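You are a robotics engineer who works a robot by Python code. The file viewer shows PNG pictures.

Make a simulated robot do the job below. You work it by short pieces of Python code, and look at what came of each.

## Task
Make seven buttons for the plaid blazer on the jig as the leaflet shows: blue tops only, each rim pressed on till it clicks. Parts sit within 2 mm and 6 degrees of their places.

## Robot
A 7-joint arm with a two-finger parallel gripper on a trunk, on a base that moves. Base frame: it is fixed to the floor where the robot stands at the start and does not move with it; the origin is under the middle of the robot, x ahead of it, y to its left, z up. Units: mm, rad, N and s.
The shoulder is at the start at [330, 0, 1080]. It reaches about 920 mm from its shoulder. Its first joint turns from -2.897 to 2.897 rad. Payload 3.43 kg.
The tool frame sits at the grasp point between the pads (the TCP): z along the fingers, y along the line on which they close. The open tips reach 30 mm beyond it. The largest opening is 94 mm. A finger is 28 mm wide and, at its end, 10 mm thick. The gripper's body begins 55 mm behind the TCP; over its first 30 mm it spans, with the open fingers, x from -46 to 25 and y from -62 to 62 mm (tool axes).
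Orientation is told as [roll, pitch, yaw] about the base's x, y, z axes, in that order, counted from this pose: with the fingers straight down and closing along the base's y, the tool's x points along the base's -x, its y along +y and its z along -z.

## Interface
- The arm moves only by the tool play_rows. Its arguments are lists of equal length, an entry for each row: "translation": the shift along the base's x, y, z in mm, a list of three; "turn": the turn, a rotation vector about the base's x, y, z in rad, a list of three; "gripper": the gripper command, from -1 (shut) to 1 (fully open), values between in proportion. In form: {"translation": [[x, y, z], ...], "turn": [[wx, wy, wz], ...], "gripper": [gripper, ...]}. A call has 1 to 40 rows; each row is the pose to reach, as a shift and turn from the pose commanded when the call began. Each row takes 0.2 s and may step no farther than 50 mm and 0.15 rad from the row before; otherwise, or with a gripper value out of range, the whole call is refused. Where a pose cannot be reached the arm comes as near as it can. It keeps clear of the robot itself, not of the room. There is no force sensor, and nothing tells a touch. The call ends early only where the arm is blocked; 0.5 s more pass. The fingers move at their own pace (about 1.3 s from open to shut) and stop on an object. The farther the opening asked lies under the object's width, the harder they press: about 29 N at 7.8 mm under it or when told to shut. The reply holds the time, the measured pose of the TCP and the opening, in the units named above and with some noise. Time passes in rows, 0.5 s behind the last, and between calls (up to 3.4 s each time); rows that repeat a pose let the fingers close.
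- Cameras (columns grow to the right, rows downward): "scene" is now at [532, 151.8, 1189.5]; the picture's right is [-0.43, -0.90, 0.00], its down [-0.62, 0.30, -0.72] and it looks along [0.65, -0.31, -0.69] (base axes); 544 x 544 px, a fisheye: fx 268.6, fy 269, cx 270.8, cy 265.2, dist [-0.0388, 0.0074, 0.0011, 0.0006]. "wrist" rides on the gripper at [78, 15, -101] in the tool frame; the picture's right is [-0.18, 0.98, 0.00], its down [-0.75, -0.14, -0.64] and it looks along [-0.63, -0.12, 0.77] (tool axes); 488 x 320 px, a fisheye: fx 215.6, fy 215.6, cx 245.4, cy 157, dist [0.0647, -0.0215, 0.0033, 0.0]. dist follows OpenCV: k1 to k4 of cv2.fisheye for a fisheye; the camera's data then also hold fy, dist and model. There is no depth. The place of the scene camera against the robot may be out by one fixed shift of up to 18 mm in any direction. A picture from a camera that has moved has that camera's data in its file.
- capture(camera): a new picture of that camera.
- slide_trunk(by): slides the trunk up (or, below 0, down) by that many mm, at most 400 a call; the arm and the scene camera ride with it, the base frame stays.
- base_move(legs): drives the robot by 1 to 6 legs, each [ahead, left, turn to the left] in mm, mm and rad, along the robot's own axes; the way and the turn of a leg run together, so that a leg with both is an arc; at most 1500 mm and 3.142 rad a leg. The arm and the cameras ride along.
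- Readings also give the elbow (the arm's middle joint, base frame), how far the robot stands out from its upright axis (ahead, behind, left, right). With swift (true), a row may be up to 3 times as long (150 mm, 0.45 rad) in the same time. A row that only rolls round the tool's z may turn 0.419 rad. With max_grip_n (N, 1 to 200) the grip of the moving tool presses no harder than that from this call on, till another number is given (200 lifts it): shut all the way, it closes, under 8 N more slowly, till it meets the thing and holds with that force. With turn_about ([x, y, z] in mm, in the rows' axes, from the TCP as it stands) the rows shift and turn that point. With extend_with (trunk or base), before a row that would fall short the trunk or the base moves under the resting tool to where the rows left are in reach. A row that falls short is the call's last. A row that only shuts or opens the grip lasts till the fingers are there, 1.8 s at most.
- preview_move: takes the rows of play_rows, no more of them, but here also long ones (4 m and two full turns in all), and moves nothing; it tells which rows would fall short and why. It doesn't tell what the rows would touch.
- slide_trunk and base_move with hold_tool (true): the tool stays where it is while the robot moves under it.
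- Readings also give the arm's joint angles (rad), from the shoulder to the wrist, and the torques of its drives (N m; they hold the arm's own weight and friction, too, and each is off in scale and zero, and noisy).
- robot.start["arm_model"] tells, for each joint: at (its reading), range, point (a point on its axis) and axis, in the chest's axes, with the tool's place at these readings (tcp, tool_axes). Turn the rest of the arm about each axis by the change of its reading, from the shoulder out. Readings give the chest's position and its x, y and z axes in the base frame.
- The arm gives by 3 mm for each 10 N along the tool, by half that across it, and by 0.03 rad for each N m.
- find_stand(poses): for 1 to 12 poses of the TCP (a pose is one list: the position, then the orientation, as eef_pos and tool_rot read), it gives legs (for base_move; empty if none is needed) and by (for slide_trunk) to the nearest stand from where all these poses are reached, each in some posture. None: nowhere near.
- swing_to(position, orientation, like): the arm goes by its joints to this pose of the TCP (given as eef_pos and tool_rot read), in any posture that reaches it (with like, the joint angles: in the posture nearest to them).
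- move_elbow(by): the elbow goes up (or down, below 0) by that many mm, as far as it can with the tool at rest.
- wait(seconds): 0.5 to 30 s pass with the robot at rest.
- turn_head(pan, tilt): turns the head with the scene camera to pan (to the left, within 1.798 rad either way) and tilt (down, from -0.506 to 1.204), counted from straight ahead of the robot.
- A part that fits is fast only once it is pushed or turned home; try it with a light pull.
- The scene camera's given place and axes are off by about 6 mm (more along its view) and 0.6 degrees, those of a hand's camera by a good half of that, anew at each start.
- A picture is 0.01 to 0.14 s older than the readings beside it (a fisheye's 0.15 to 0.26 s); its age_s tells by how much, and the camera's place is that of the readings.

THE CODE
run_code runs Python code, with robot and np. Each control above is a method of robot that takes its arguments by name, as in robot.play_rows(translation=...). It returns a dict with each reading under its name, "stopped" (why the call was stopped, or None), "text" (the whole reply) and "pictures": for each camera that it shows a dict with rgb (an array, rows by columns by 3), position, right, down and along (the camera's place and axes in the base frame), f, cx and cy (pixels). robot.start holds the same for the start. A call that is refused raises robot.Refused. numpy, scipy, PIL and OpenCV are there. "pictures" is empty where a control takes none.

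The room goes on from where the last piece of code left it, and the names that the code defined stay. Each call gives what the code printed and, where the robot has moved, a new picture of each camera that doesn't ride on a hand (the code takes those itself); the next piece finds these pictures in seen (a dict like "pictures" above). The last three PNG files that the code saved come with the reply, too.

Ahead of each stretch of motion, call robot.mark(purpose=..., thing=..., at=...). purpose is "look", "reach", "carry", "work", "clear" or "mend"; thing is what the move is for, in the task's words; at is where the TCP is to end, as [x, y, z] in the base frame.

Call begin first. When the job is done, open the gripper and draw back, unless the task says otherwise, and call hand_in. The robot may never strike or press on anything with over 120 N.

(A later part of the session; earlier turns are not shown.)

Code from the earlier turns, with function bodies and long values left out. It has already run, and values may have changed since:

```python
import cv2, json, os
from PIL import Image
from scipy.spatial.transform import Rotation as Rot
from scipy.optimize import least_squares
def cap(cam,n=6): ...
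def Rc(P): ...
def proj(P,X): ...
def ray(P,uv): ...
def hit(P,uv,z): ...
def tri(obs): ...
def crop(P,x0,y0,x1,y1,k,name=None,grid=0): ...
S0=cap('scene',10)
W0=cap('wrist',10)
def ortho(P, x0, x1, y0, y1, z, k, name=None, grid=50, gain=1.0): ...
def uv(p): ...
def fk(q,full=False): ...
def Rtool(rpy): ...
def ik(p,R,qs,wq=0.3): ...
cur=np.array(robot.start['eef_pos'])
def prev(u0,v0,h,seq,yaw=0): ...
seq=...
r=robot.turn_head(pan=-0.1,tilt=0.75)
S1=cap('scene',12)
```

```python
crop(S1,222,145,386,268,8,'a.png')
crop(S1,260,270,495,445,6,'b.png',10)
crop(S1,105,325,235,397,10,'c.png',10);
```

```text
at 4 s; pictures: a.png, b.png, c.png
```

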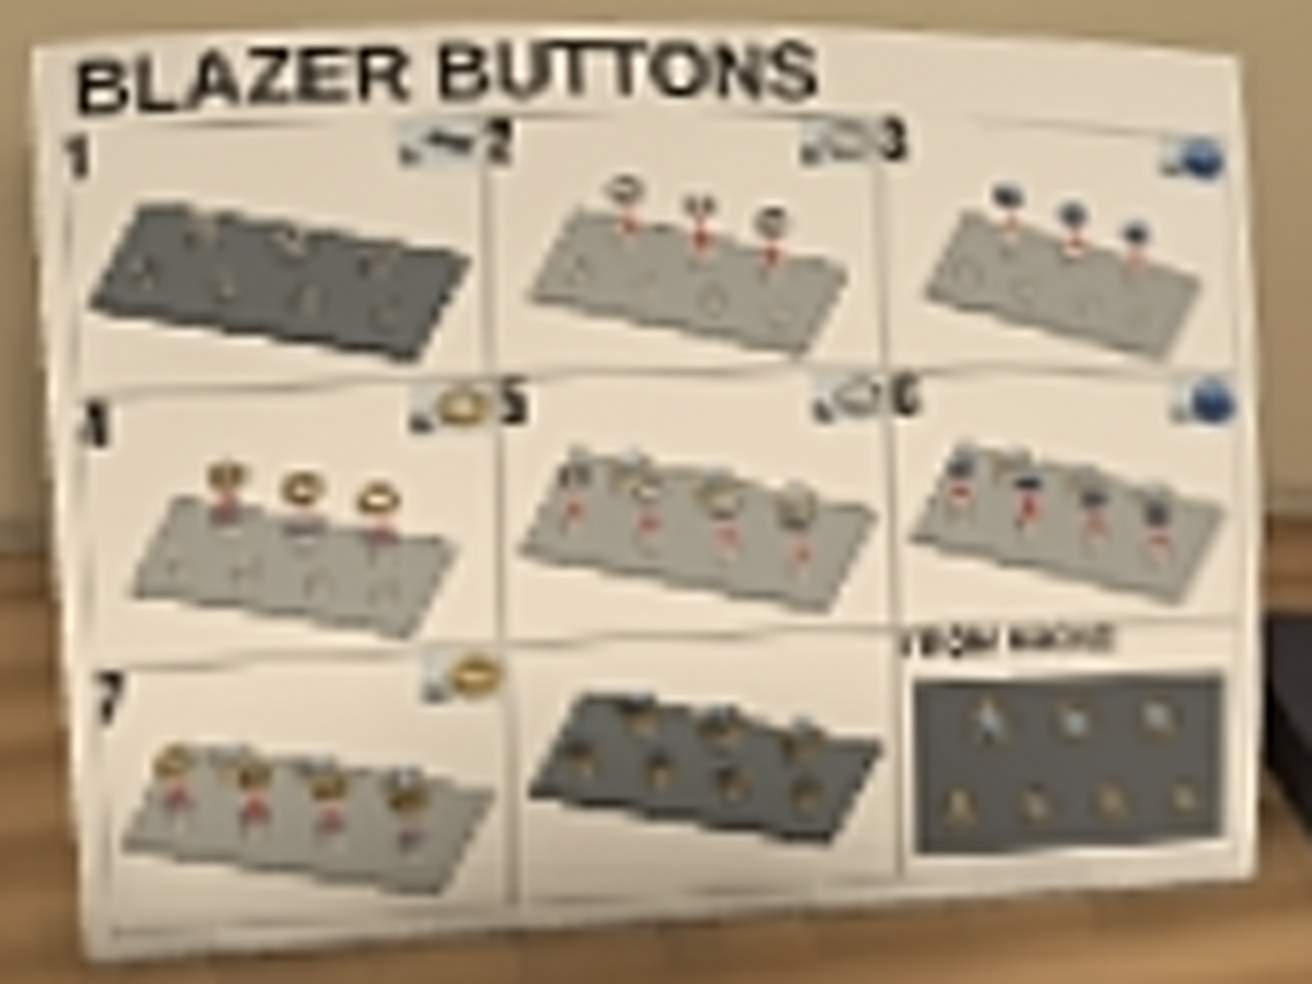

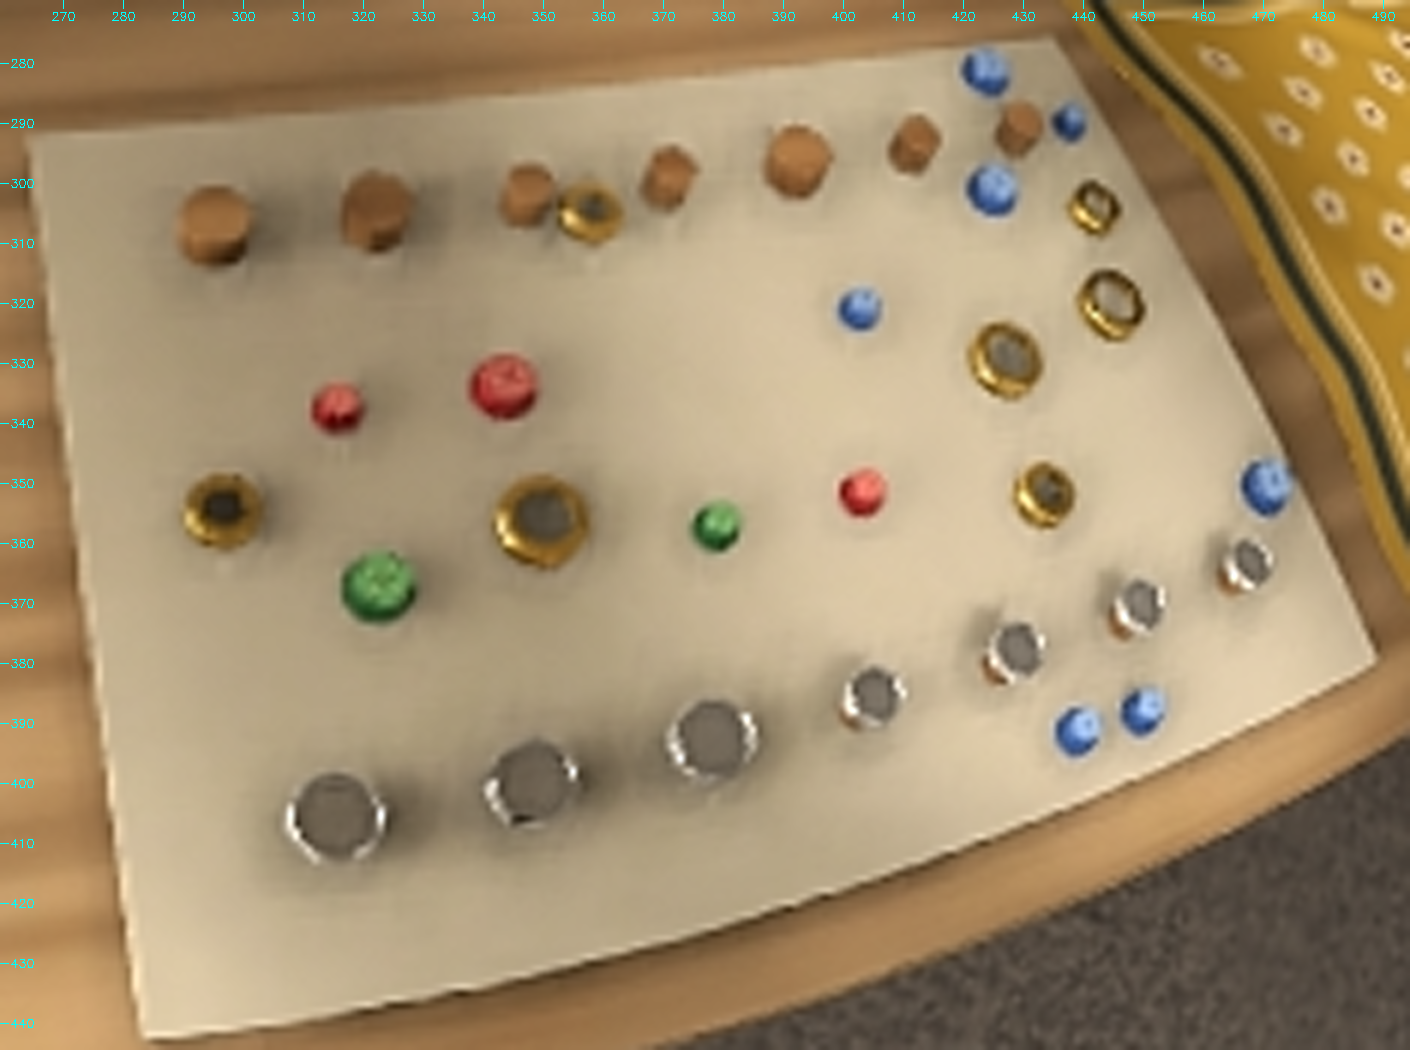

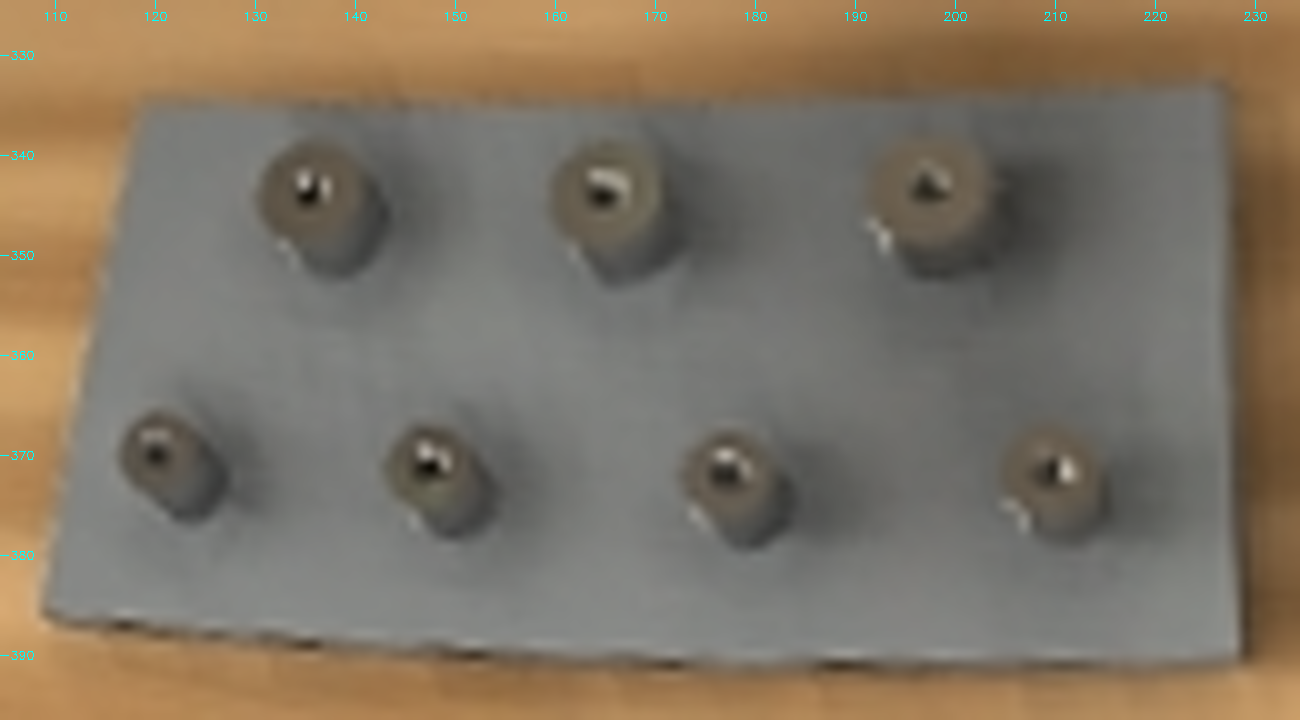

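```python
W1=cap('wrist',10)
crop(W1,0,0,488,320,2.5,'a.png',20)
def c0(x,y): return (150+x/5-.5+.1,180+y/5-.5+.1)
def c1(x,y): return (260+x/6-.5+.08,270+y/6-.5+.08)
def j0(x,y): return (40+x/8-.5,280+y/8-.5)
def j1(x,y): return (105+x/10-.5,325+y/10-.5)
obs={
'BL1':(c0(416,652),c1(336,816)),'BL2':(c0(544,575),c1(532,782)),'BL3':(c0(664,508),c1(712,738)),
'BS1':(c0(771,445),c1(874,696)),'BS2':(c0(866,388),c1(1015,650)),'BS3':(c0(950,339),c1(1139,604)),'BS4':(c0(1024,293),c1(1247,563)),
'TL1':(c0(729,152),c1(992,189)),'TL2':(c0(699,90),c1(986,71)),'TL3':(c0(1021,252),c1(1266,487)),
'TS1':(c0(655,244),c1(860,308)),'TS2':(c0(774,98),c1(1069,122)),'TS3':(c0(946,427),c1(1078,730)),'TS4':(c0(992,401),c1(1143,711)),
'RL1':(c0(477,433),c1(542,521)),'RL2':(c0(780,239),c1(1005,360)),'RL3':(c0(848,188),c1(1112,304)),
'RS1':(c0(252,509),c1(223,511)),'RS2':(c0(435,253),c1(590,214)),'RS3':(c0(845,303),c1(1045,495)),'RS4':(c0(813,139),c1(1095,208)),
'P1':(c0(177,351),c1(215,226)),'P2':(c0(284,303),c1(377,211)),'P3':(c0(386,256),c1(528,195)),'P4':(c0(483,214),c1(669,178)),'P5':(c0(574,176),c1(798,161)),'P6':(c0(658,142),c1(914,144)),'P7':(c0(736,110),c1(1019,128)),
'red1':(c0(306,422),c1(338,408)),'red2':(c0(416,367),c1(504,386)),'red3':(c0(706,341),c1(862,492)),'gr1':(c0(381,511),c1(379,587)),'gr2':(c0(606,393),c1(717,526)),
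'JL1':(j0(226,437),j1(311,192)),'JL2':(j0(414,331),j1(606,192)),'JL3':(j0(619,218),j1(932,186)),
'JS1':(j0(186,654),j1(157,452)),'JS2':(j0(366,557),j1(430,464)),'JS3':(j0(559,451),j1(728,471)),'JS4':(j0(763,345),j1(1053,470)),
'mat0':(c0(366,862),c1(143,1038)),'mat1':(c0(1169,331),c1(1379,660)),'mat2':(c0(745,59),c1(1053,40)),'mat3':(c0(38,356),c1(28,137)),
}
X0={}
for k,(a,b) in obs.items():
    X,e=tri([(S0,a),(S1,b)]); X0[k]=X; print(k,X.round(1),e)
```

```text
BL1 [844.9  86.7 773.5] [array([-1.4,  0.5]), array([1.6, 0.1])]
BL2 [855.3  27.9 779. ] [array([-1.6,  0.7]), array([1.9, 0. ])]
BL3 [870.3 -33.5 774.9] [array([-1.6,  0.8]), array([ 2. , -0.1])]
BS1 [881.3 -92.2 777.2] [array([-1.6,  0.8]), array([ 1.9, -0.1])]
BS2 [ 894.3 -151.4  777.3] [array([-1.6,  0.9]), array([ 2. , -0.2])]
BS3 [ 909.  -213.   774.2] [array([-1.5,  0.9]), array([ 1.8, -0.3])]
BS4 [ 919.6 -269.8  777.4] [array([-1.5,  1. ]), array([ 1.8, -0.3])]
TL1 [1108.2 -199.7  771.6] [array([-1.4,  0.8]), array([ 1.7, -0.3])]
TL2 [1174.5 -215.7  776.2] [array([-1.3,  0.8]), array([ 1.7, -0.3])]
TL3 [ 956.  -299.2  770.4] [array([-1.5,  1. ]), array([ 1.9, -0.4])]
TS1 [1045.3 -118.9  770.7] [array([-1.4,  0.7]), array([ 1.7, -0.2])]
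TS2 [1144.7 -252.3  777.2] [array([-1.4,  0.9]), array([ 1.8, -0.3])]
TS3 [ 865.9 -180.7  764.6] [array([-1.6,  0.9]), array([ 1.9, -0.2])]
TS4 [ 869.3 -210.8  766.3] [array([-1.6,  1. ]), array([ 2. , -0.3])]
RL1 [952.4  18.7 769.7] [array([-1.4,  0.6]), array([1.7, 0. ])]
RL2 [1021.3 -181.7  770.1] [array([-1.5,  0.9]), array([ 1.9, -0.3])]
RL3 [1049.  -245.3  769.7] [array([-1.3,  0.8]), array([ 1.6, -0.3])]
RS1 [949.9 126.2 770.9] [array([-1.3,  0.4]), array([1.6, 0.1])]
RS2 [1080.2   -8.   777.9] [array([-1.3,  0.6]), array([ 1.6, -0. ])]
RS3 [ 960.  -184.   769.7] [array([-1.4,  0.8]), array([ 1.8, -0.2])]
RS4 [1097.8 -251.6  773.5] [array([-1.4,  0.9]), array([ 1.8, -0.3])]
P1 [1061.6  135.3  779.9] [array([-1.2,  0.3]), array([1.4, 0.1])]
P2 [1075.    75.6  778.6] [array([-1.1,  0.4]), array([1.4, 0.1])]
P3 [1084.9   17.2  781.5] [array([-1.3,  0.5]), array([ 1.6, -0. ])]
P4 [1097.4  -41.9  781.5] [array([-1.3,  0.6]), array([ 1.6, -0.1])]
P5 [1110.5 -101.2  780.8] [array([-1.4,  0.7]), array([ 1.7, -0.2])]
P6 [1124.6 -161.   779.4] [array([-1.4,  0.8]), array([ 1.7, -0.2])]
P7 [1136.1 -219.6  780.6] [array([-1.5,  0.9]), array([ 1.9, -0.3])]
red1 [993.2  88.6 770.7] [array([-1.4,  0.5]), array([1.7, 0.1])]
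red2 [1004.3   29.8  772.8] [array([-1.4,  0.6]), array([1.8, 0. ])]
red3 [ 964.3 -104.8  769.4] [array([-1.6,  0.8]), array([ 2. , -0.2])]
gr1 [925.9  74.1 769.2] [array([-1.4,  0.5]), array([1.7, 0.1])]
gr2 [951.  -44.9 769.9] [array([-1.5,  0.7]), array([ 1.9, -0.1])]
JL1 [915.5 459.4 781.1] [array([-1.2,  0. ]), array([1.2, 0.5])]
JL2 [930.2 391.5 781.7] [array([-1.1,  0.1]), array([1.3, 0.4])]
JL3 [943.7 322.  783.9] [array([-1.2,  0.1]), array([1.3, 0.3])]
JS1 [847.7 471.2 781.5] [array([-1.,  0.]), array([1.1, 0.4])]
JS2 [862.3 409.6 779.8] [array([-1.2,  0.1]), array([1.3, 0.4])]
JS3 [874.8 346.4 781.7] [array([-1.3,  0.1]), array([1.5, 0.4])]
JS4 [888.3 284.6 780.3] [array([-1.2,  0.2]), array([1.4, 0.3])]
mat0 [774.3 135.9 757.2] [array([-1.8,  0.6]), array([2.1, 0.2])]
mat1 [ 876.9 -347.8  758.1] [array([-1.3,  0.9]), array([ 1.6, -0.3])]
mat2 [1197.1 -262.3  777.4] [array([-1.4,  0.8]), array([ 1.7, -0.3])]
mat3 [1102.5  207.2  773.3] [array([-1.6,  0.3]), array([1.8, 0.3])]
at 4 s; pictures: a.png
```

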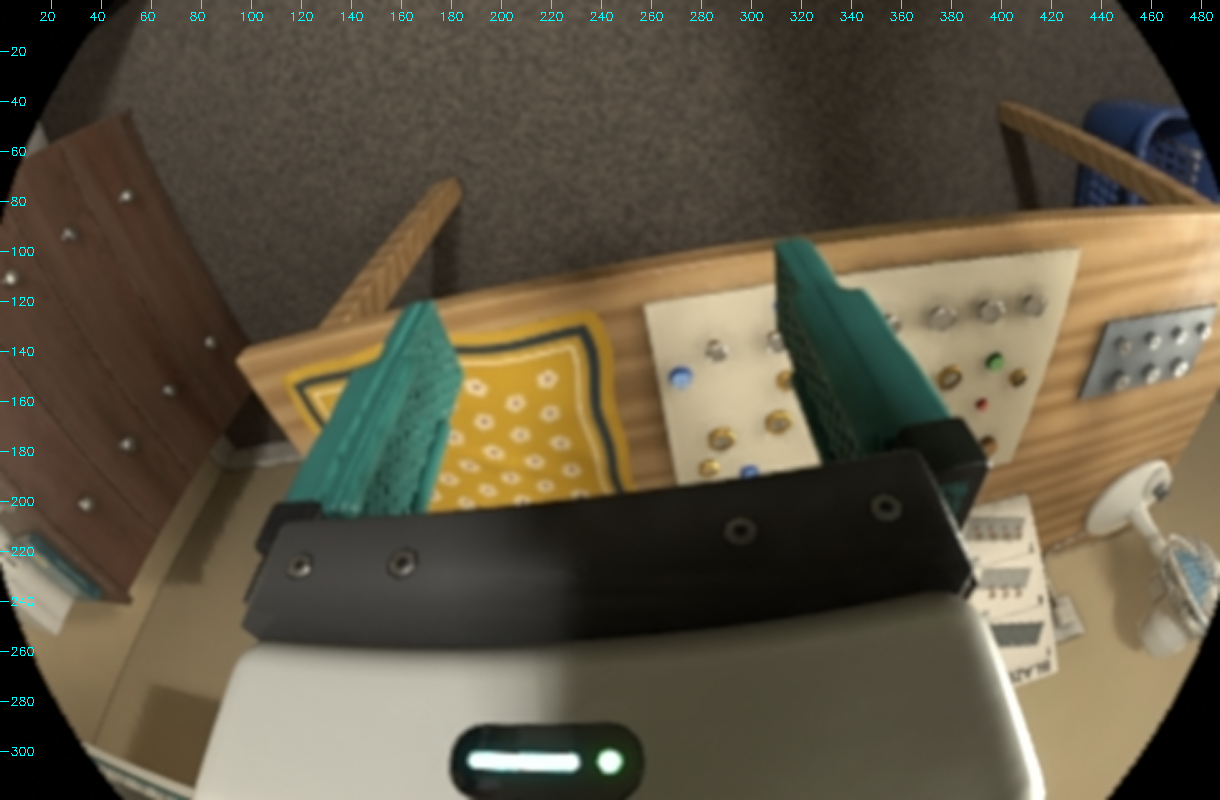

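```python
def toolpose(P):
    r=P['r']; return np.array(r['eef_pos']),Rtool(r['tool_rot'])
print(W1['r'].keys(), W1['position'], robot.capture(camera='wrist')['text'])
p,R=np.array([693.0,-390.2,1108.1]),Rtool([0,0,0.206])
print((W1['position']-p)@R, (R.T@Rc(W1)).T)
p,R=np.array([423.3,-344.7,1057.8]),Rtool([0,0.002,0.0])
print((W0['position']-p)@R, (R.T@Rc(W0)).T)
WT=dict(W0); WT['position']=(W0['position']-p)@R; M=R.T@Rc(W0); WT['right'],WT['down'],WT['along']=M.T
k=5; x0,y0=90,80
im=crop(W0,x0,y0,400,230,k)
for s in (1,-1):
    for z in (30,20,10,0,-20):
        for x in (-14,0,14):
            for y in (47,57):
                u=proj(WT,[x,s*y,z])[0]; cv2.circle(im,(int((u[0]-x0+.5)*k),int((u[1]-y0+.5)*k)),3,(255,0,0) if y==47 else (255,255,0),-1)
Image.fromarray(im).save('a.png')
crop(W1,140,105,200,175,12,'b.png',10); crop(W1,295,85,365,160,12,'c.png',10);
```

```text
dict_keys(['stopped', 'text', 'taken']) [ 614.4 -391.2 1208.7] taken
[  77.14270065   15.09846802 -100.6       ] [[-1.84120860e-01  9.82903417e-01 -6.18535688e-04]
 [-7.53771859e-01 -1.41602963e-01 -6.41698204e-01]
 [-6.30814944e-01 -1.17683790e-01  7.66956995e-01]]
[  77.40024547   15.5        -100.0453997 ] [[-0.18486807  0.98276117 -0.00206866]
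 [-0.75199687 -0.14281335 -0.64350996]
 [-0.63271203 -0.11740882  0.76543495]]
at 4 s; pictures: a.png, b.png, c.png
```

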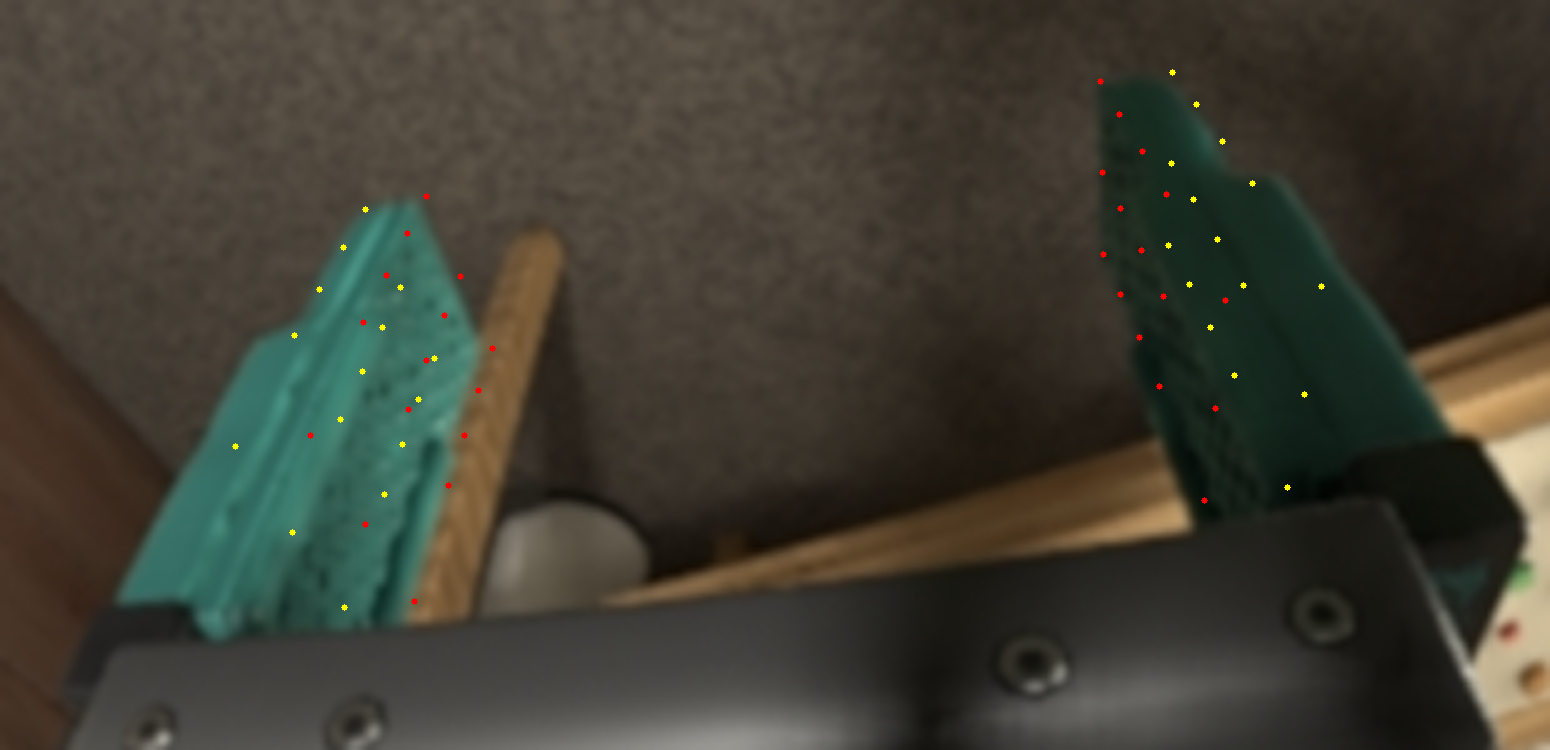

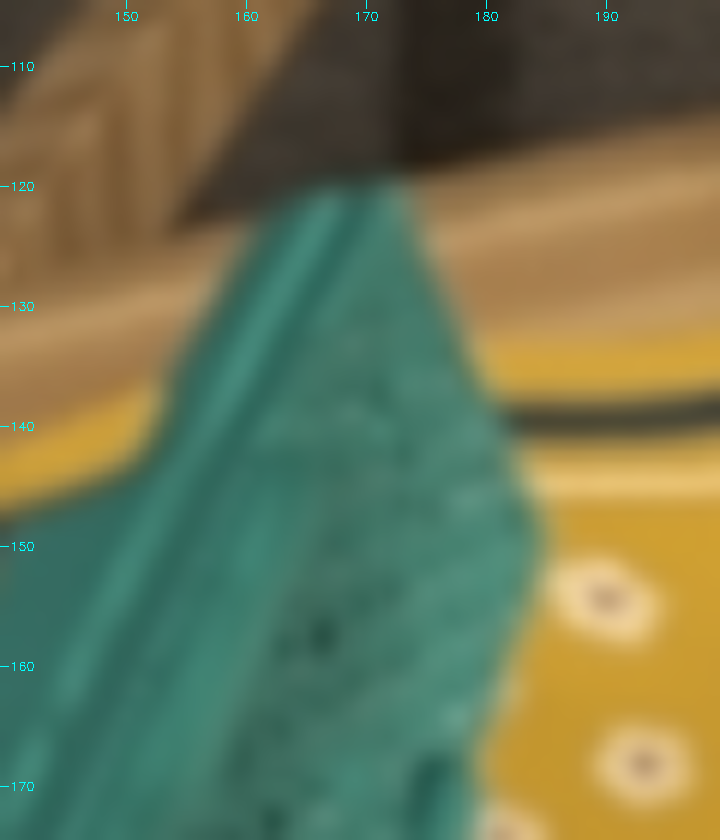

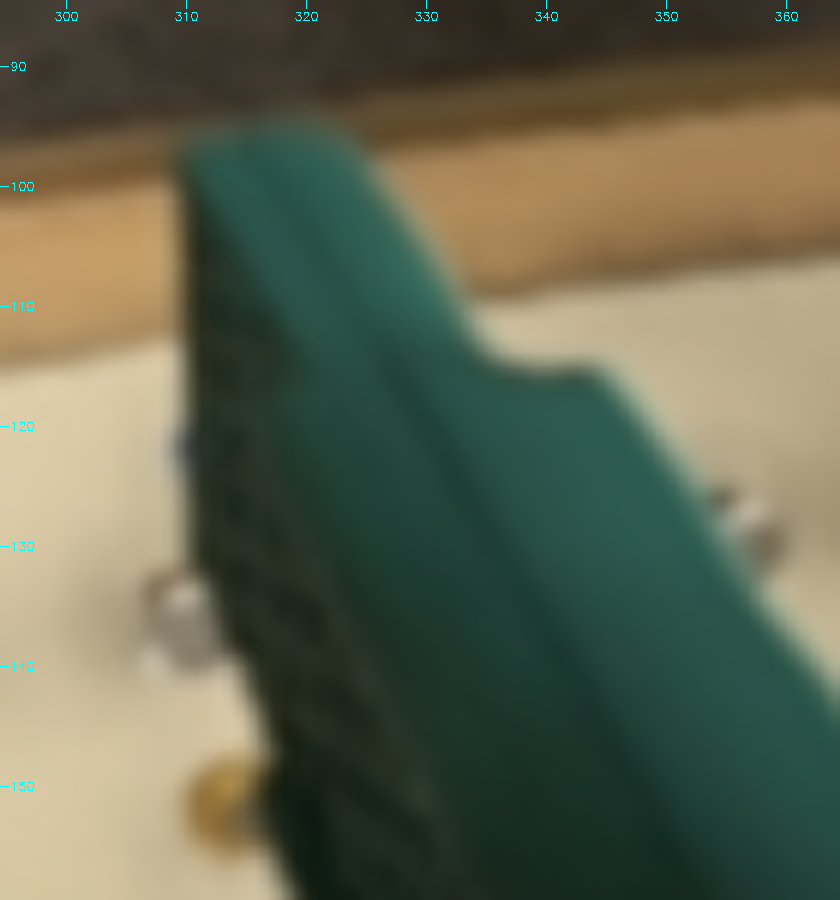

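```python
Y0=0.206
ST={'p':np.array([693.0,-390.2,1108.1]),'R':Rtool([0,0,Y0]),'g':1.0,'r':None}
LOG=[]
def gw(w): return float(np.clip(2*w/94-1,-1,1))
def roundpath(pts,rad):
    pts=[np.array(p,float) for p in pts]; out=[pts[0]]
    for i in range(1,len(pts)-1):
        a,b,c=pts[i-1],pts[i],pts[i+1]; la=np.linalg.norm(a-b); lc=np.linalg.norm(c-b)
        if la<1e-6 or lc<1e-6: continue
        ra=rad[i-1] if np.ndim(rad) else rad
        fa=1.0 if i==1 else .5; fc=1.0 if i==len(pts)-2 else .5
        p0=b+(a-b)/la*min(ra,la*fa); p2=b+(c-b)/lc*min(ra,lc*fc)
        for t in np.linspace(0,1,25): out.append((1-t)**2*p0+2*t*(1-t)*b+t*t*p2)
    out.append(pts[-1]); out=np.array(out)
    s=np.r_[0,np.cumsum(np.linalg.norm(np.diff(out,axis=0),axis=1))]; keep=np.r_[True,np.diff(s)>1e-9]
    return out[keep],s[keep]
def plan(wps,R1=None,vmax=46,acc=16,dec=12,rad=60,turn=(0.0,1.0),p0=None,R_0=None):
    p0=ST['p'] if p0 is None else p0; Ra=ST['R'] if R_0 is None else R_0
    P,s=roundpath([p0]+list(wps),rad); L=s[-1]
    rv=np.zeros(3) if R1 is None else Rot.from_matrix(R1@Ra.T).as_rotvec(); ang=np.linalg.norm(rv)
    ss=np.linspace(0,L,600); 
    def fr(x):
        u=np.clip((x/max(L,1e-9)-turn[0])/(turn[1]-turn[0]),0,1); return 0.5*u+0.5*(u*u*(3-2*u))
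    dfr=np.gradient(fr(ss),ss)*ang
    v=np.minimum.reduce([np.full_like(ss,vmax),np.sqrt(2*acc*ss)+1e-3,np.sqrt(2*dec*(L-ss))+1e-3,0.135/np.maximum(dfr,1e-9)])
    t=np.r_[0,np.cumsum(np.diff(ss)/((v[1:]+v[:-1])/2))]; n=max(1,int(np.ceil(t[-1])))
    si=np.interp(np.arange(1,n+1)*t[-1]/n,t,ss)
    pos=np.stack([np.interp(si,s,P[:,i]) for i in range(3)],1)
    Rs=[Rot.from_rotvec(rv*f).as_matrix()@Ra for f in fr(si)]
    return pos,Rs
def rows(pos,Rs,gs):
    return dict(translation=[(p-ST['p']).tolist() for p in pos],turn=[Rot.from_matrix(R@ST['R'].T).as_rotvec().tolist() for R in Rs],gripper=[float(g) for g in gs])
def play(pos,Rs,gs,quiet=False,**kw):
    r=robot.play_rows(**rows(pos,Rs,gs),**kw)
    ST['p']=np.array(pos[-1],float); ST['R']=Rs[-1]; ST['g']=gs[-1]; ST['r']=r
    LOG.append((ST['p'].copy(),ST['R'].copy(),{k:v for k,v in r.items() if k!='pictures'}))
    if r['stopped']: print('STOPPED',r['text'])
    elif not quiet: print('t',r['time'],'n',len(pos),'cmd',ST['p'].round(1),'err',(np.array(r['eef_pos'])-ST['p']).round(1),'rot',r['tool_rot'],'w',r['gripper_width'],'elb',r['elbow'],'q',np.round(r['joint angles'],2),'ch',r['chest position'][2])
    return r
def go(wps,yaw=None,w=None,gat=0.0,check=True,kw={},**k):
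    R1=None if yaw is None else Rtool([0,0,yaw])
    pos,Rs=plan(wps,R1,**k); n=len(pos)
    gs=[ST['g'] if (w is None or i<gat*n) else gw(w) for i in range(n)]
    if check:
        pv=robot.preview_move(**rows(pos,Rs,gs))
        if 'every row' not in pv['text']: print('NOT MOVED',pv['text']); return None
    return play(pos,Rs,gs,**kw)
VW={}; VS={}
def look(name,n=8):
    P=cap('wrist',n); P['read']=ST['r'] and {k:v for k,v in ST['r'].items() if k!='pictures'}; P['cmd']=(ST['p'].copy(),ST['R'].copy()); VW[name]=P; return P
robot.mark(purpose='reach',thing='first large back',at=[845,87,804])
r=go([[880,-230,1000],[905,0,910],[845,87,880]],w=46,gat=0.3,rad=150)
if r:
    P=look('a1'); crop(P,0,0,488,320,3,'a.png',20); print(r['text'])
```

```text
t 8.6 n 17 cmd [845.  87. 880.] err [-1.8  0.5 -0.8] rot [-0.002, 0.0, 0.204] w 46.0 elb [861.3, -251.1, 1140.5] q [ 0.81  1.62 -1.77  2.51  1.44 -1.42  1.71] ch 1128.9
time: 8.6
eef_pos: [843.2, 87.5, 879.2]
tool_rot: [-0.002, 0.0, 0.204]
gripper_width: 46.0
joint angles: [0.81, 1.621, -1.766, 2.51, 1.443, -1.417, 1.709]
joint torques: [0.58, 17.73, 12.94, 2.09, -0.82, -0.09, 0.07]
elbow: [861.3, -251.1, 1140.5]
joints allow a turn about the tool's z of: [1.222, -4.712]
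trunk travel left (down, up): [-325.0, 285.0]
robot x, y, heading: [210.3, -140.6, 0.208]
stands out: [716.0, 450.0, 338.0, 333.0]
chest position: [530.7, -71.0, 1128.9]
chest axes: [[0.9787, 0.2052, -0.0002], [-0.2052, 0.9787, 0.0], [0.0002, 0.0, 1.0]]
head pan, tilt: [-0.099, 0.749]
at 9 s; pictures: scene, a.png
```

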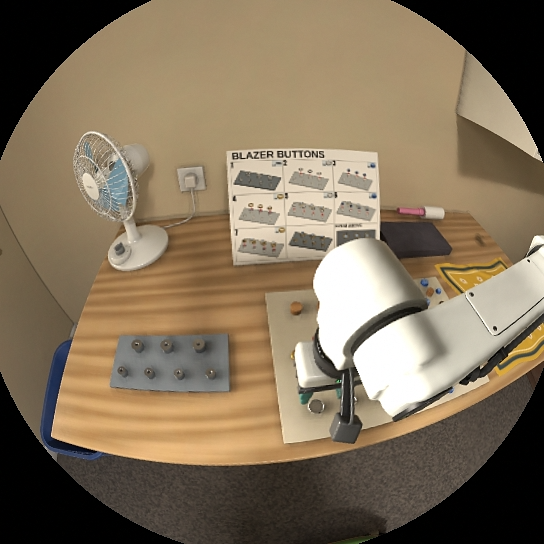

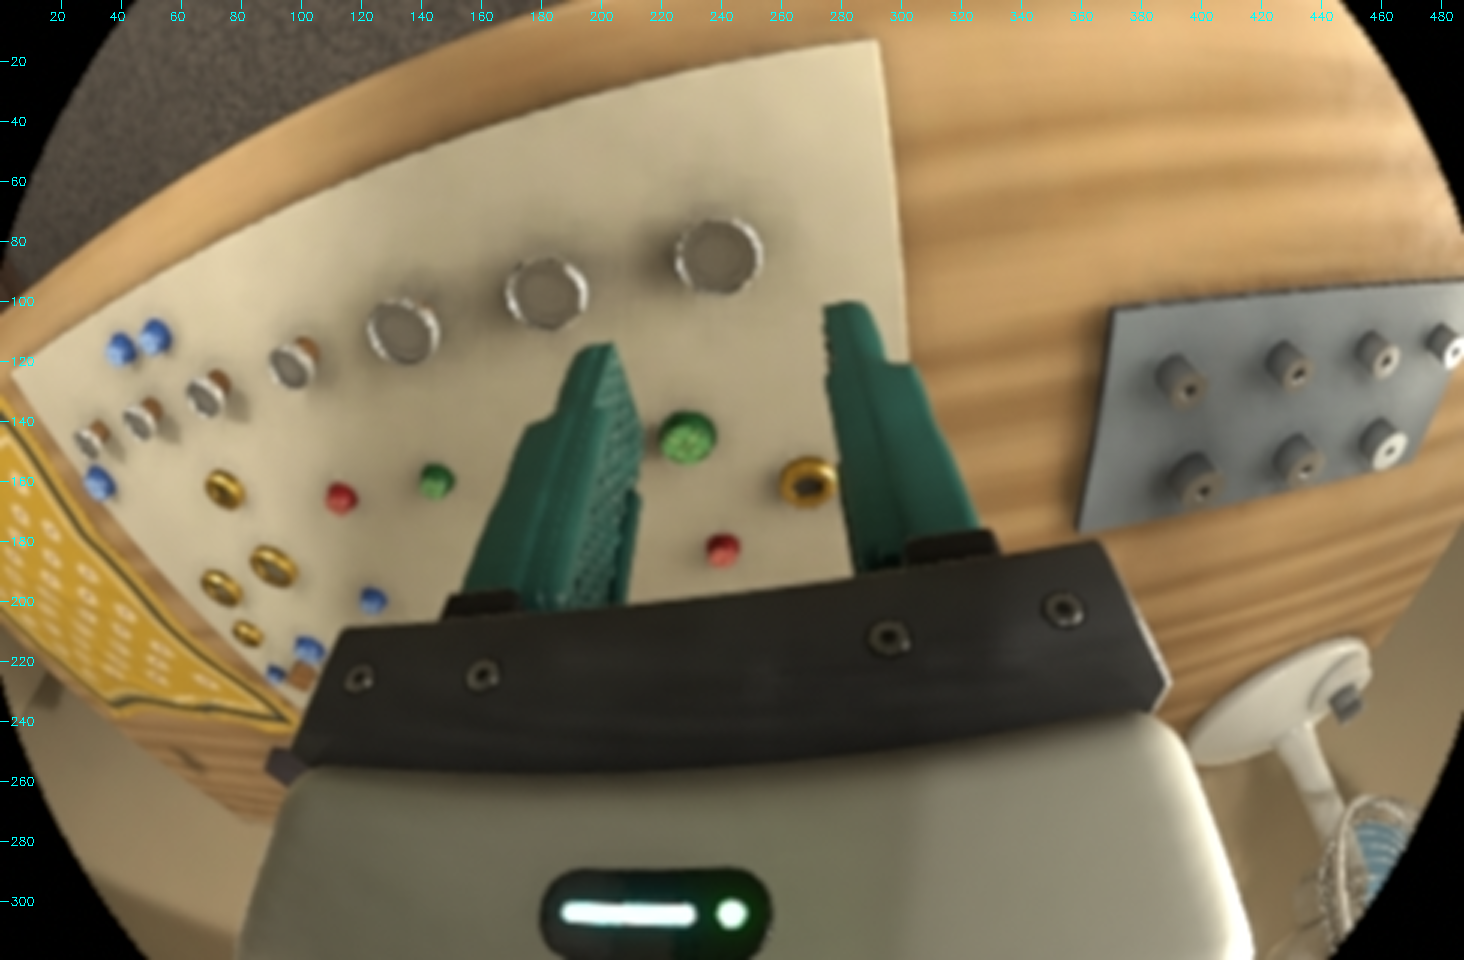

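```python
P=look('a1',16)
crop(P,110,60,290,195,8,'a.png',10)
crop(P,15,95,160,235,8,'b.png',10)
crop(P,350,85,488,185,9,'c.png',10)
print(P['position'],(P['position']-np.array(r['eef_pos']))@Rtool(r['tool_rot']))
print([cap('wrist',1)['position'] for i in range(3)])
```

```text
[764.8  87.6 978.8] [ 76.75404367  15.78159357 -99.63176243]
[array([764.8,  87.6, 978.8]), array([764.8,  87.6, 978.8]), array([764.8,  87.6, 978.8])]
at 9 s; pictures: a.png, b.png, c.png
```

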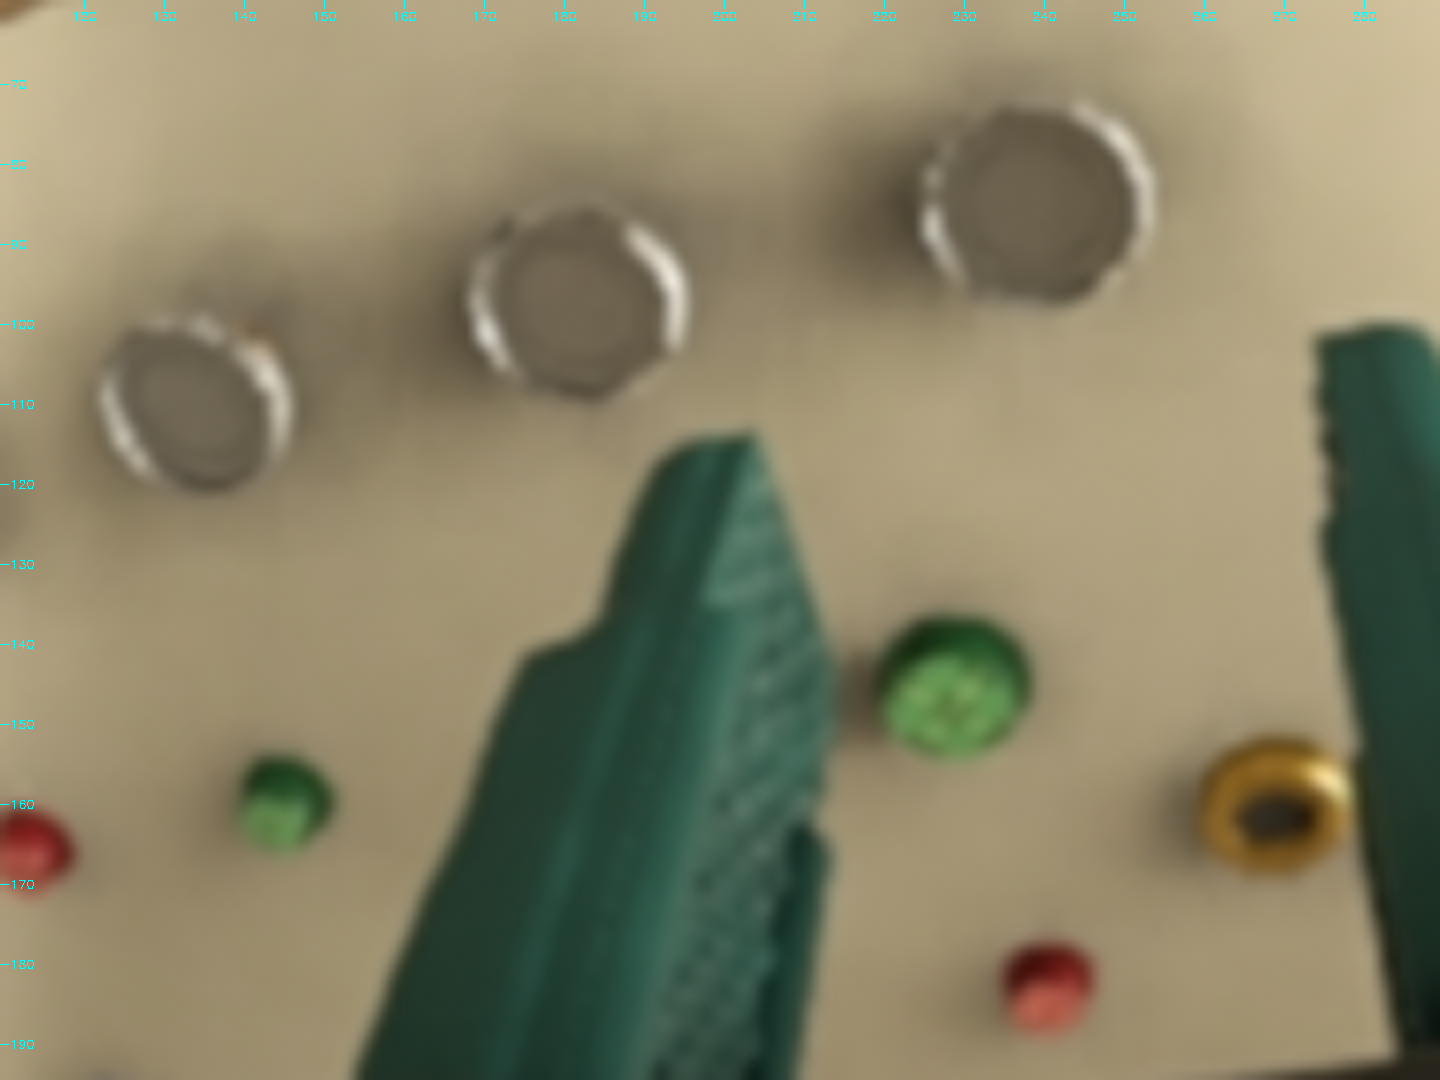

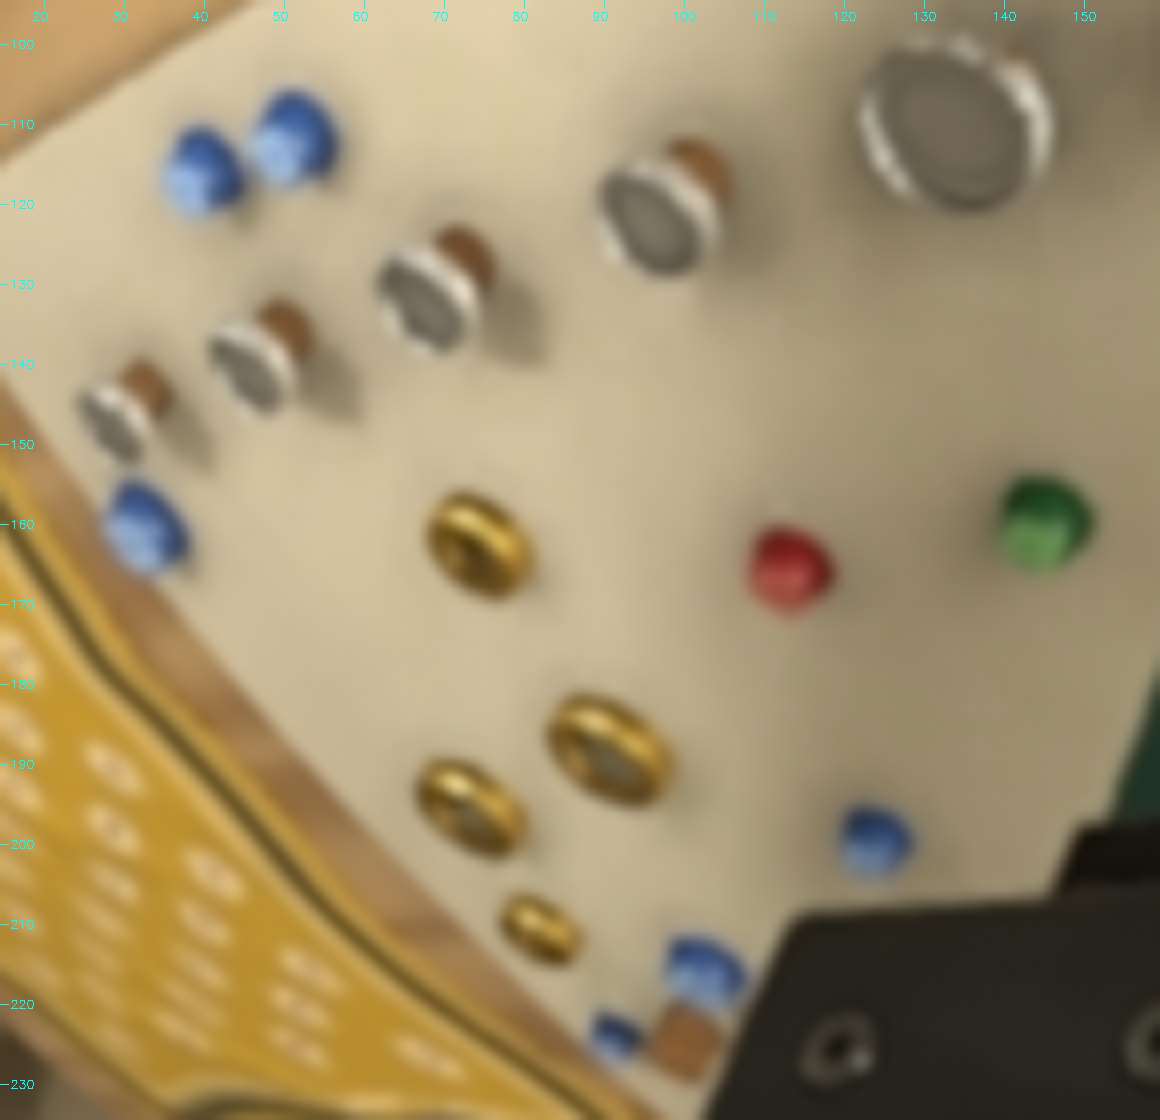

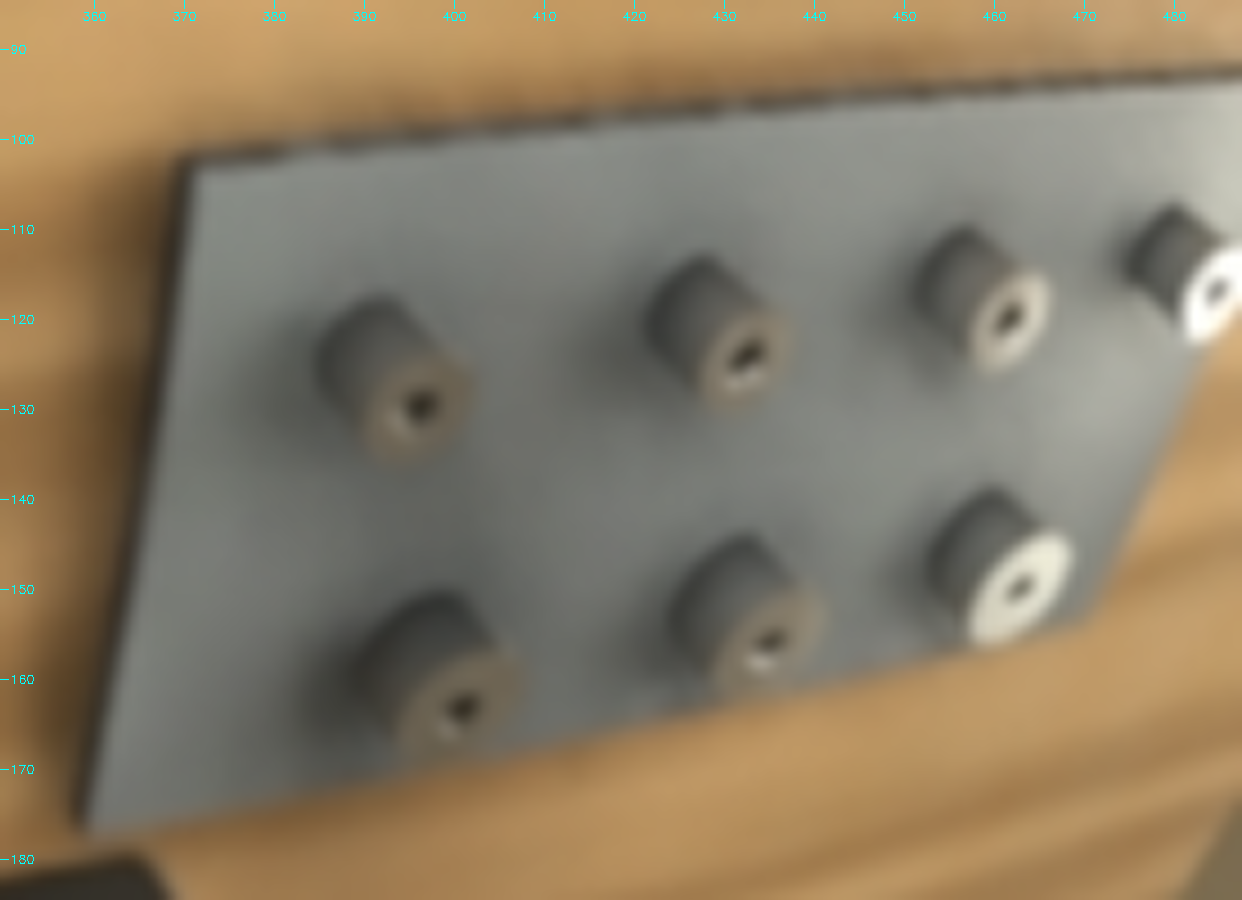

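```python
def cc(x0,y0,k): return lambda x,y:(x0+(x+.5)/k-.5,y0+(y+.5)/k-.5)
OB={}
for k,(a,b) in obs.items():
    OB[('S0',k)]=a; OB[('S1',k)]=b
A=cc(110,60,8);B=cc(15,95,8);C=cc(350,85,9);D=cc(0,0,2.5)
for k,v in dict(BL1=A(1038,204),BL2=A(581,300),BL3=A(197,404),gr1=A(954,687),gr2=A(286,802),red1=A(1048,987),RS1=A(1275,805),TS3=B(295,137),TS4=B(203,171),BS1=B(659,217),BS2=B(428,298),BS3=B(253,366),BS4=B(115,422),TL3=B(146,528),RS3=B(481,545),red3=B(791,570),RL2=B(610,750),RL3=B(471,808),RS4=B(541,931),TS1=B(876,841),JS4=C(416,411),JS3=C(744,359),JS2=C(1009,318),JS1=C(1217,290),JL3=C(460,712),JL2=C(766,645),JL1=C(1019,588),mat0=(292.3,12.8),mat1=(3.5,123.5)).items(): OB[('a1',k)]=v
for k,v in dict(BL1=D(1033,305),BL2=D(990,310),BL3=D(943,317),gr1=D(995,360),RS1=D(1018,377),RL1=D(950,377),red1=D(982,404),BS4=D(716,350),TL3=D(680,377),RL3=D(722,438),RL2=D(778,422),RS4=D(709,467),mat0=D(1080,249),mat1=D(643,303)).items(): OB[('W1',k)]=v
def corr(P,e):
    Q=dict(P); R=Rc(P); Q['position']=P['position']+R@e[:3]; M=R@Rot.from_rotvec(e[3:6]).as_matrix(); Q['right'],Q['down'],Q['along']=M.T; return Q
VW['W1']=W1; VS['S0']=S0; VS['S1']=S1
def BA(OB,X0,wprior=(2.5,0.005),verbose=True):
    names=sorted({k for _,k in OB}); sv=sorted({v for v,_ in OB if v in VS}); views=sorted({v for v,_ in OB})
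    def un(x):
        e=x[:6]; es={v:x[6+6*i:12+6*i] for i,v in enumerate(sv)}; X=x[6+6*len(sv):].reshape(-1,3); return e,es,dict(zip(names,X))
    def f(x,det=False):
        e,es,X=un(x); out=[];d={}
        for v in views:
            Q=corr(VS[v],es[v]) if v in VS else corr(VW[v],e); ks=[k for vv,k in OB if vv==v]
            rr=proj(Q,[X[k] for k in ks])-np.array([OB[(v,k)] for k in ks]); out.append(rr.ravel()/0.35); d[v]=rr
        out.append(e[:3]/wprior[0]); out.append(e[3:]/wprior[1])
        for v in sv: out.append(es[v][:3]/12); out.append(es[v][3:]/0.012)
        for grp in (['JL1','JL2','JL3','JS1','JS2','JS3','JS4'],['mat0','mat1','mat2','mat3']):
            z=np.array([X[k][2] for k in grp if k in X]); out.append((z-z.mean())/0.3)
        return d if det else np.concatenate(out)
    x=np.r_[np.zeros(6+6*len(sv)),np.concatenate([X0[k] for k in names])]
    r=least_squares(f,x,loss='soft_l1',x_scale='jac'); e,es,X=un(r.x)
    cov=np.linalg.inv(r.jac.T@r.jac); sd=np.sqrt(np.diag(cov))
    if verbose:
        print('wrist',e.round(4),sd[:6].round(4)); print({k:v.round(4) for k,v in es.items()}); print({v:np.sqrt((d**2).mean()).round(2) for v,d in f(r.x,True).items()})
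    return e,es,X,dict(zip(names,sd[6+6*len(sv):].reshape(-1,3)))
EW,ES,X1,SD=BA(OB,X0)
for k in X1: print(k,X1[k].round(1),SD[k].round(1))
```

```text
wrist [ 2.221e-01 -2.969e-01  1.270e-02 -2.500e-03 -0.000e+00 -1.000e-04] [2.4177e+00 2.4407e+00 2.4014e+00 3.8000e-03 1.7000e-03 2.3000e-03]
{'S0': array([ 6.0980e-01, -5.3246e+00,  1.3084e+00, -1.3600e-02, -4.0000e-04,
       -1.2000e-02]), 'S1': array([ 2.6516e+00, -2.2786e+00, -3.6870e-01, -9.6000e-03,  1.6000e-03,
       -1.3300e-02])}
{'S0': np.float64(0.14), 'S1': np.float64(0.13), 'W1': np.float64(0.27), 'a1': np.float64(0.11)}
BL1 [846.   82.4 767.5] [2.6 2.5 2.9]
BL2 [858.5  21.5 769.3] [2.6 2.5 2.9]
BL3 [871.7 -39.  770.4] [2.7 2.6 2.8]
BS1 [885.5 -99.9 769.8] [2.9 3.  3.4]
BS2 [ 898.7 -159.8  770.7] [2.9 3.1 3.2]
BS3 [ 912.7 -220.7  770.1] [3.1 3.3 3.2]
BS4 [ 925.9 -281.4  770.4] [3.  2.7 2.8]
JL1 [912.3 458.5 774.6] [2.8 3.5 3. ]
JL2 [928.3 390.4 774.5] [2.8 3.1 3. ]
JL3 [944.1 321.8 774.6] [2.8 2.8 3. ]
JS1 [844.3 470.4 774.6] [2.6 3.6 3. ]
JS2 [858.4 407.5 774.6] [2.6 3.2 3. ]
JS3 [873.  344.9 774.6] [2.6 2.9 3. ]
JS4 [887.  282.3 774.6] [2.6 2.7 3. ]
P1 [1069.6  132.9  766. ] [4.6 2.6 4.8]
P2 [1084.4   71.8  764.4] [4.9 2.7 5. ]
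P3 [1095.5   11.9  767.2] [5.  2.9 5. ]
P4 [1109.3  -48.8  767. ] [5.3 3.3 5.1]
P5 [1123.8 -109.9  766.3] [5.6 3.8 5.3]
P6 [1139.3 -171.5  764.6] [6.  4.3 5.5]
P7 [1152.2 -232.1  765.6] [6.5 5.1 5.8]
RL1 [956.3  13.6 761.3] [2.8 2.6 3. ]
RL2 [1029.7 -190.9  760.3] [2.9 2.8 2.9]
RL3 [1057.1 -254.3  761.1] [3.  2.8 3. ]
RS1 [953.1 122.6 760.8] [2.8 2.5 3.1]
RS2 [1090.8  -13.9  764. ] [5.  3.1 5. ]
RS3 [ 967.7 -194.5  759.6] [3.2 3.3 3.4]
RS4 [1109.3 -262.6  761.4] [3.1 2.9 3.1]
TL1 [1122.1 -211.1  757.6] [5.8 4.6 5.5]
TL2 [1192.9 -228.7  759.5] [7.3 5.3 6.1]
TL3 [ 965.6 -313.3  760.7] [3.  2.8 2.8]
TS1 [1053.7 -126.6  760.3] [3.7 3.2 3.6]
TS2 [1161.4 -265.9  762.1] [6.7 5.4 5.8]
TS3 [ 869.3 -188.8  760.2] [2.9 3.2 3.2]
TS4 [ 873.8 -220.3  760.5] [3.  3.3 3.2]
gr1 [928.6  69.6 761.5] [2.7 2.5 3. ]
gr2 [955.8 -51.3 761.3] [3.3 2.9 3.6]
mat0 [772.5 131.8 755. ] [2.6 2.5 2.7]
mat1 [ 881.5 -357.2  754.9] [3.1 2.7 2.7]
mat2 [1223.9 -281.8  755. ] [4.6 3.4 2.7]
mat3 [1114.3  207.4  755. ] [3.2 2.9 2.7]
red1 [997.3  84.7 761.4] [2.8 2.5 3.1]
red2 [1010.5   24.8  761.7] [3.9 2.8 4.5]
red3 [ 970.3 -112.4  760.4] [3.3 3.1 3.5]
at 9 s; pictures: none, as the robot has not moved
```

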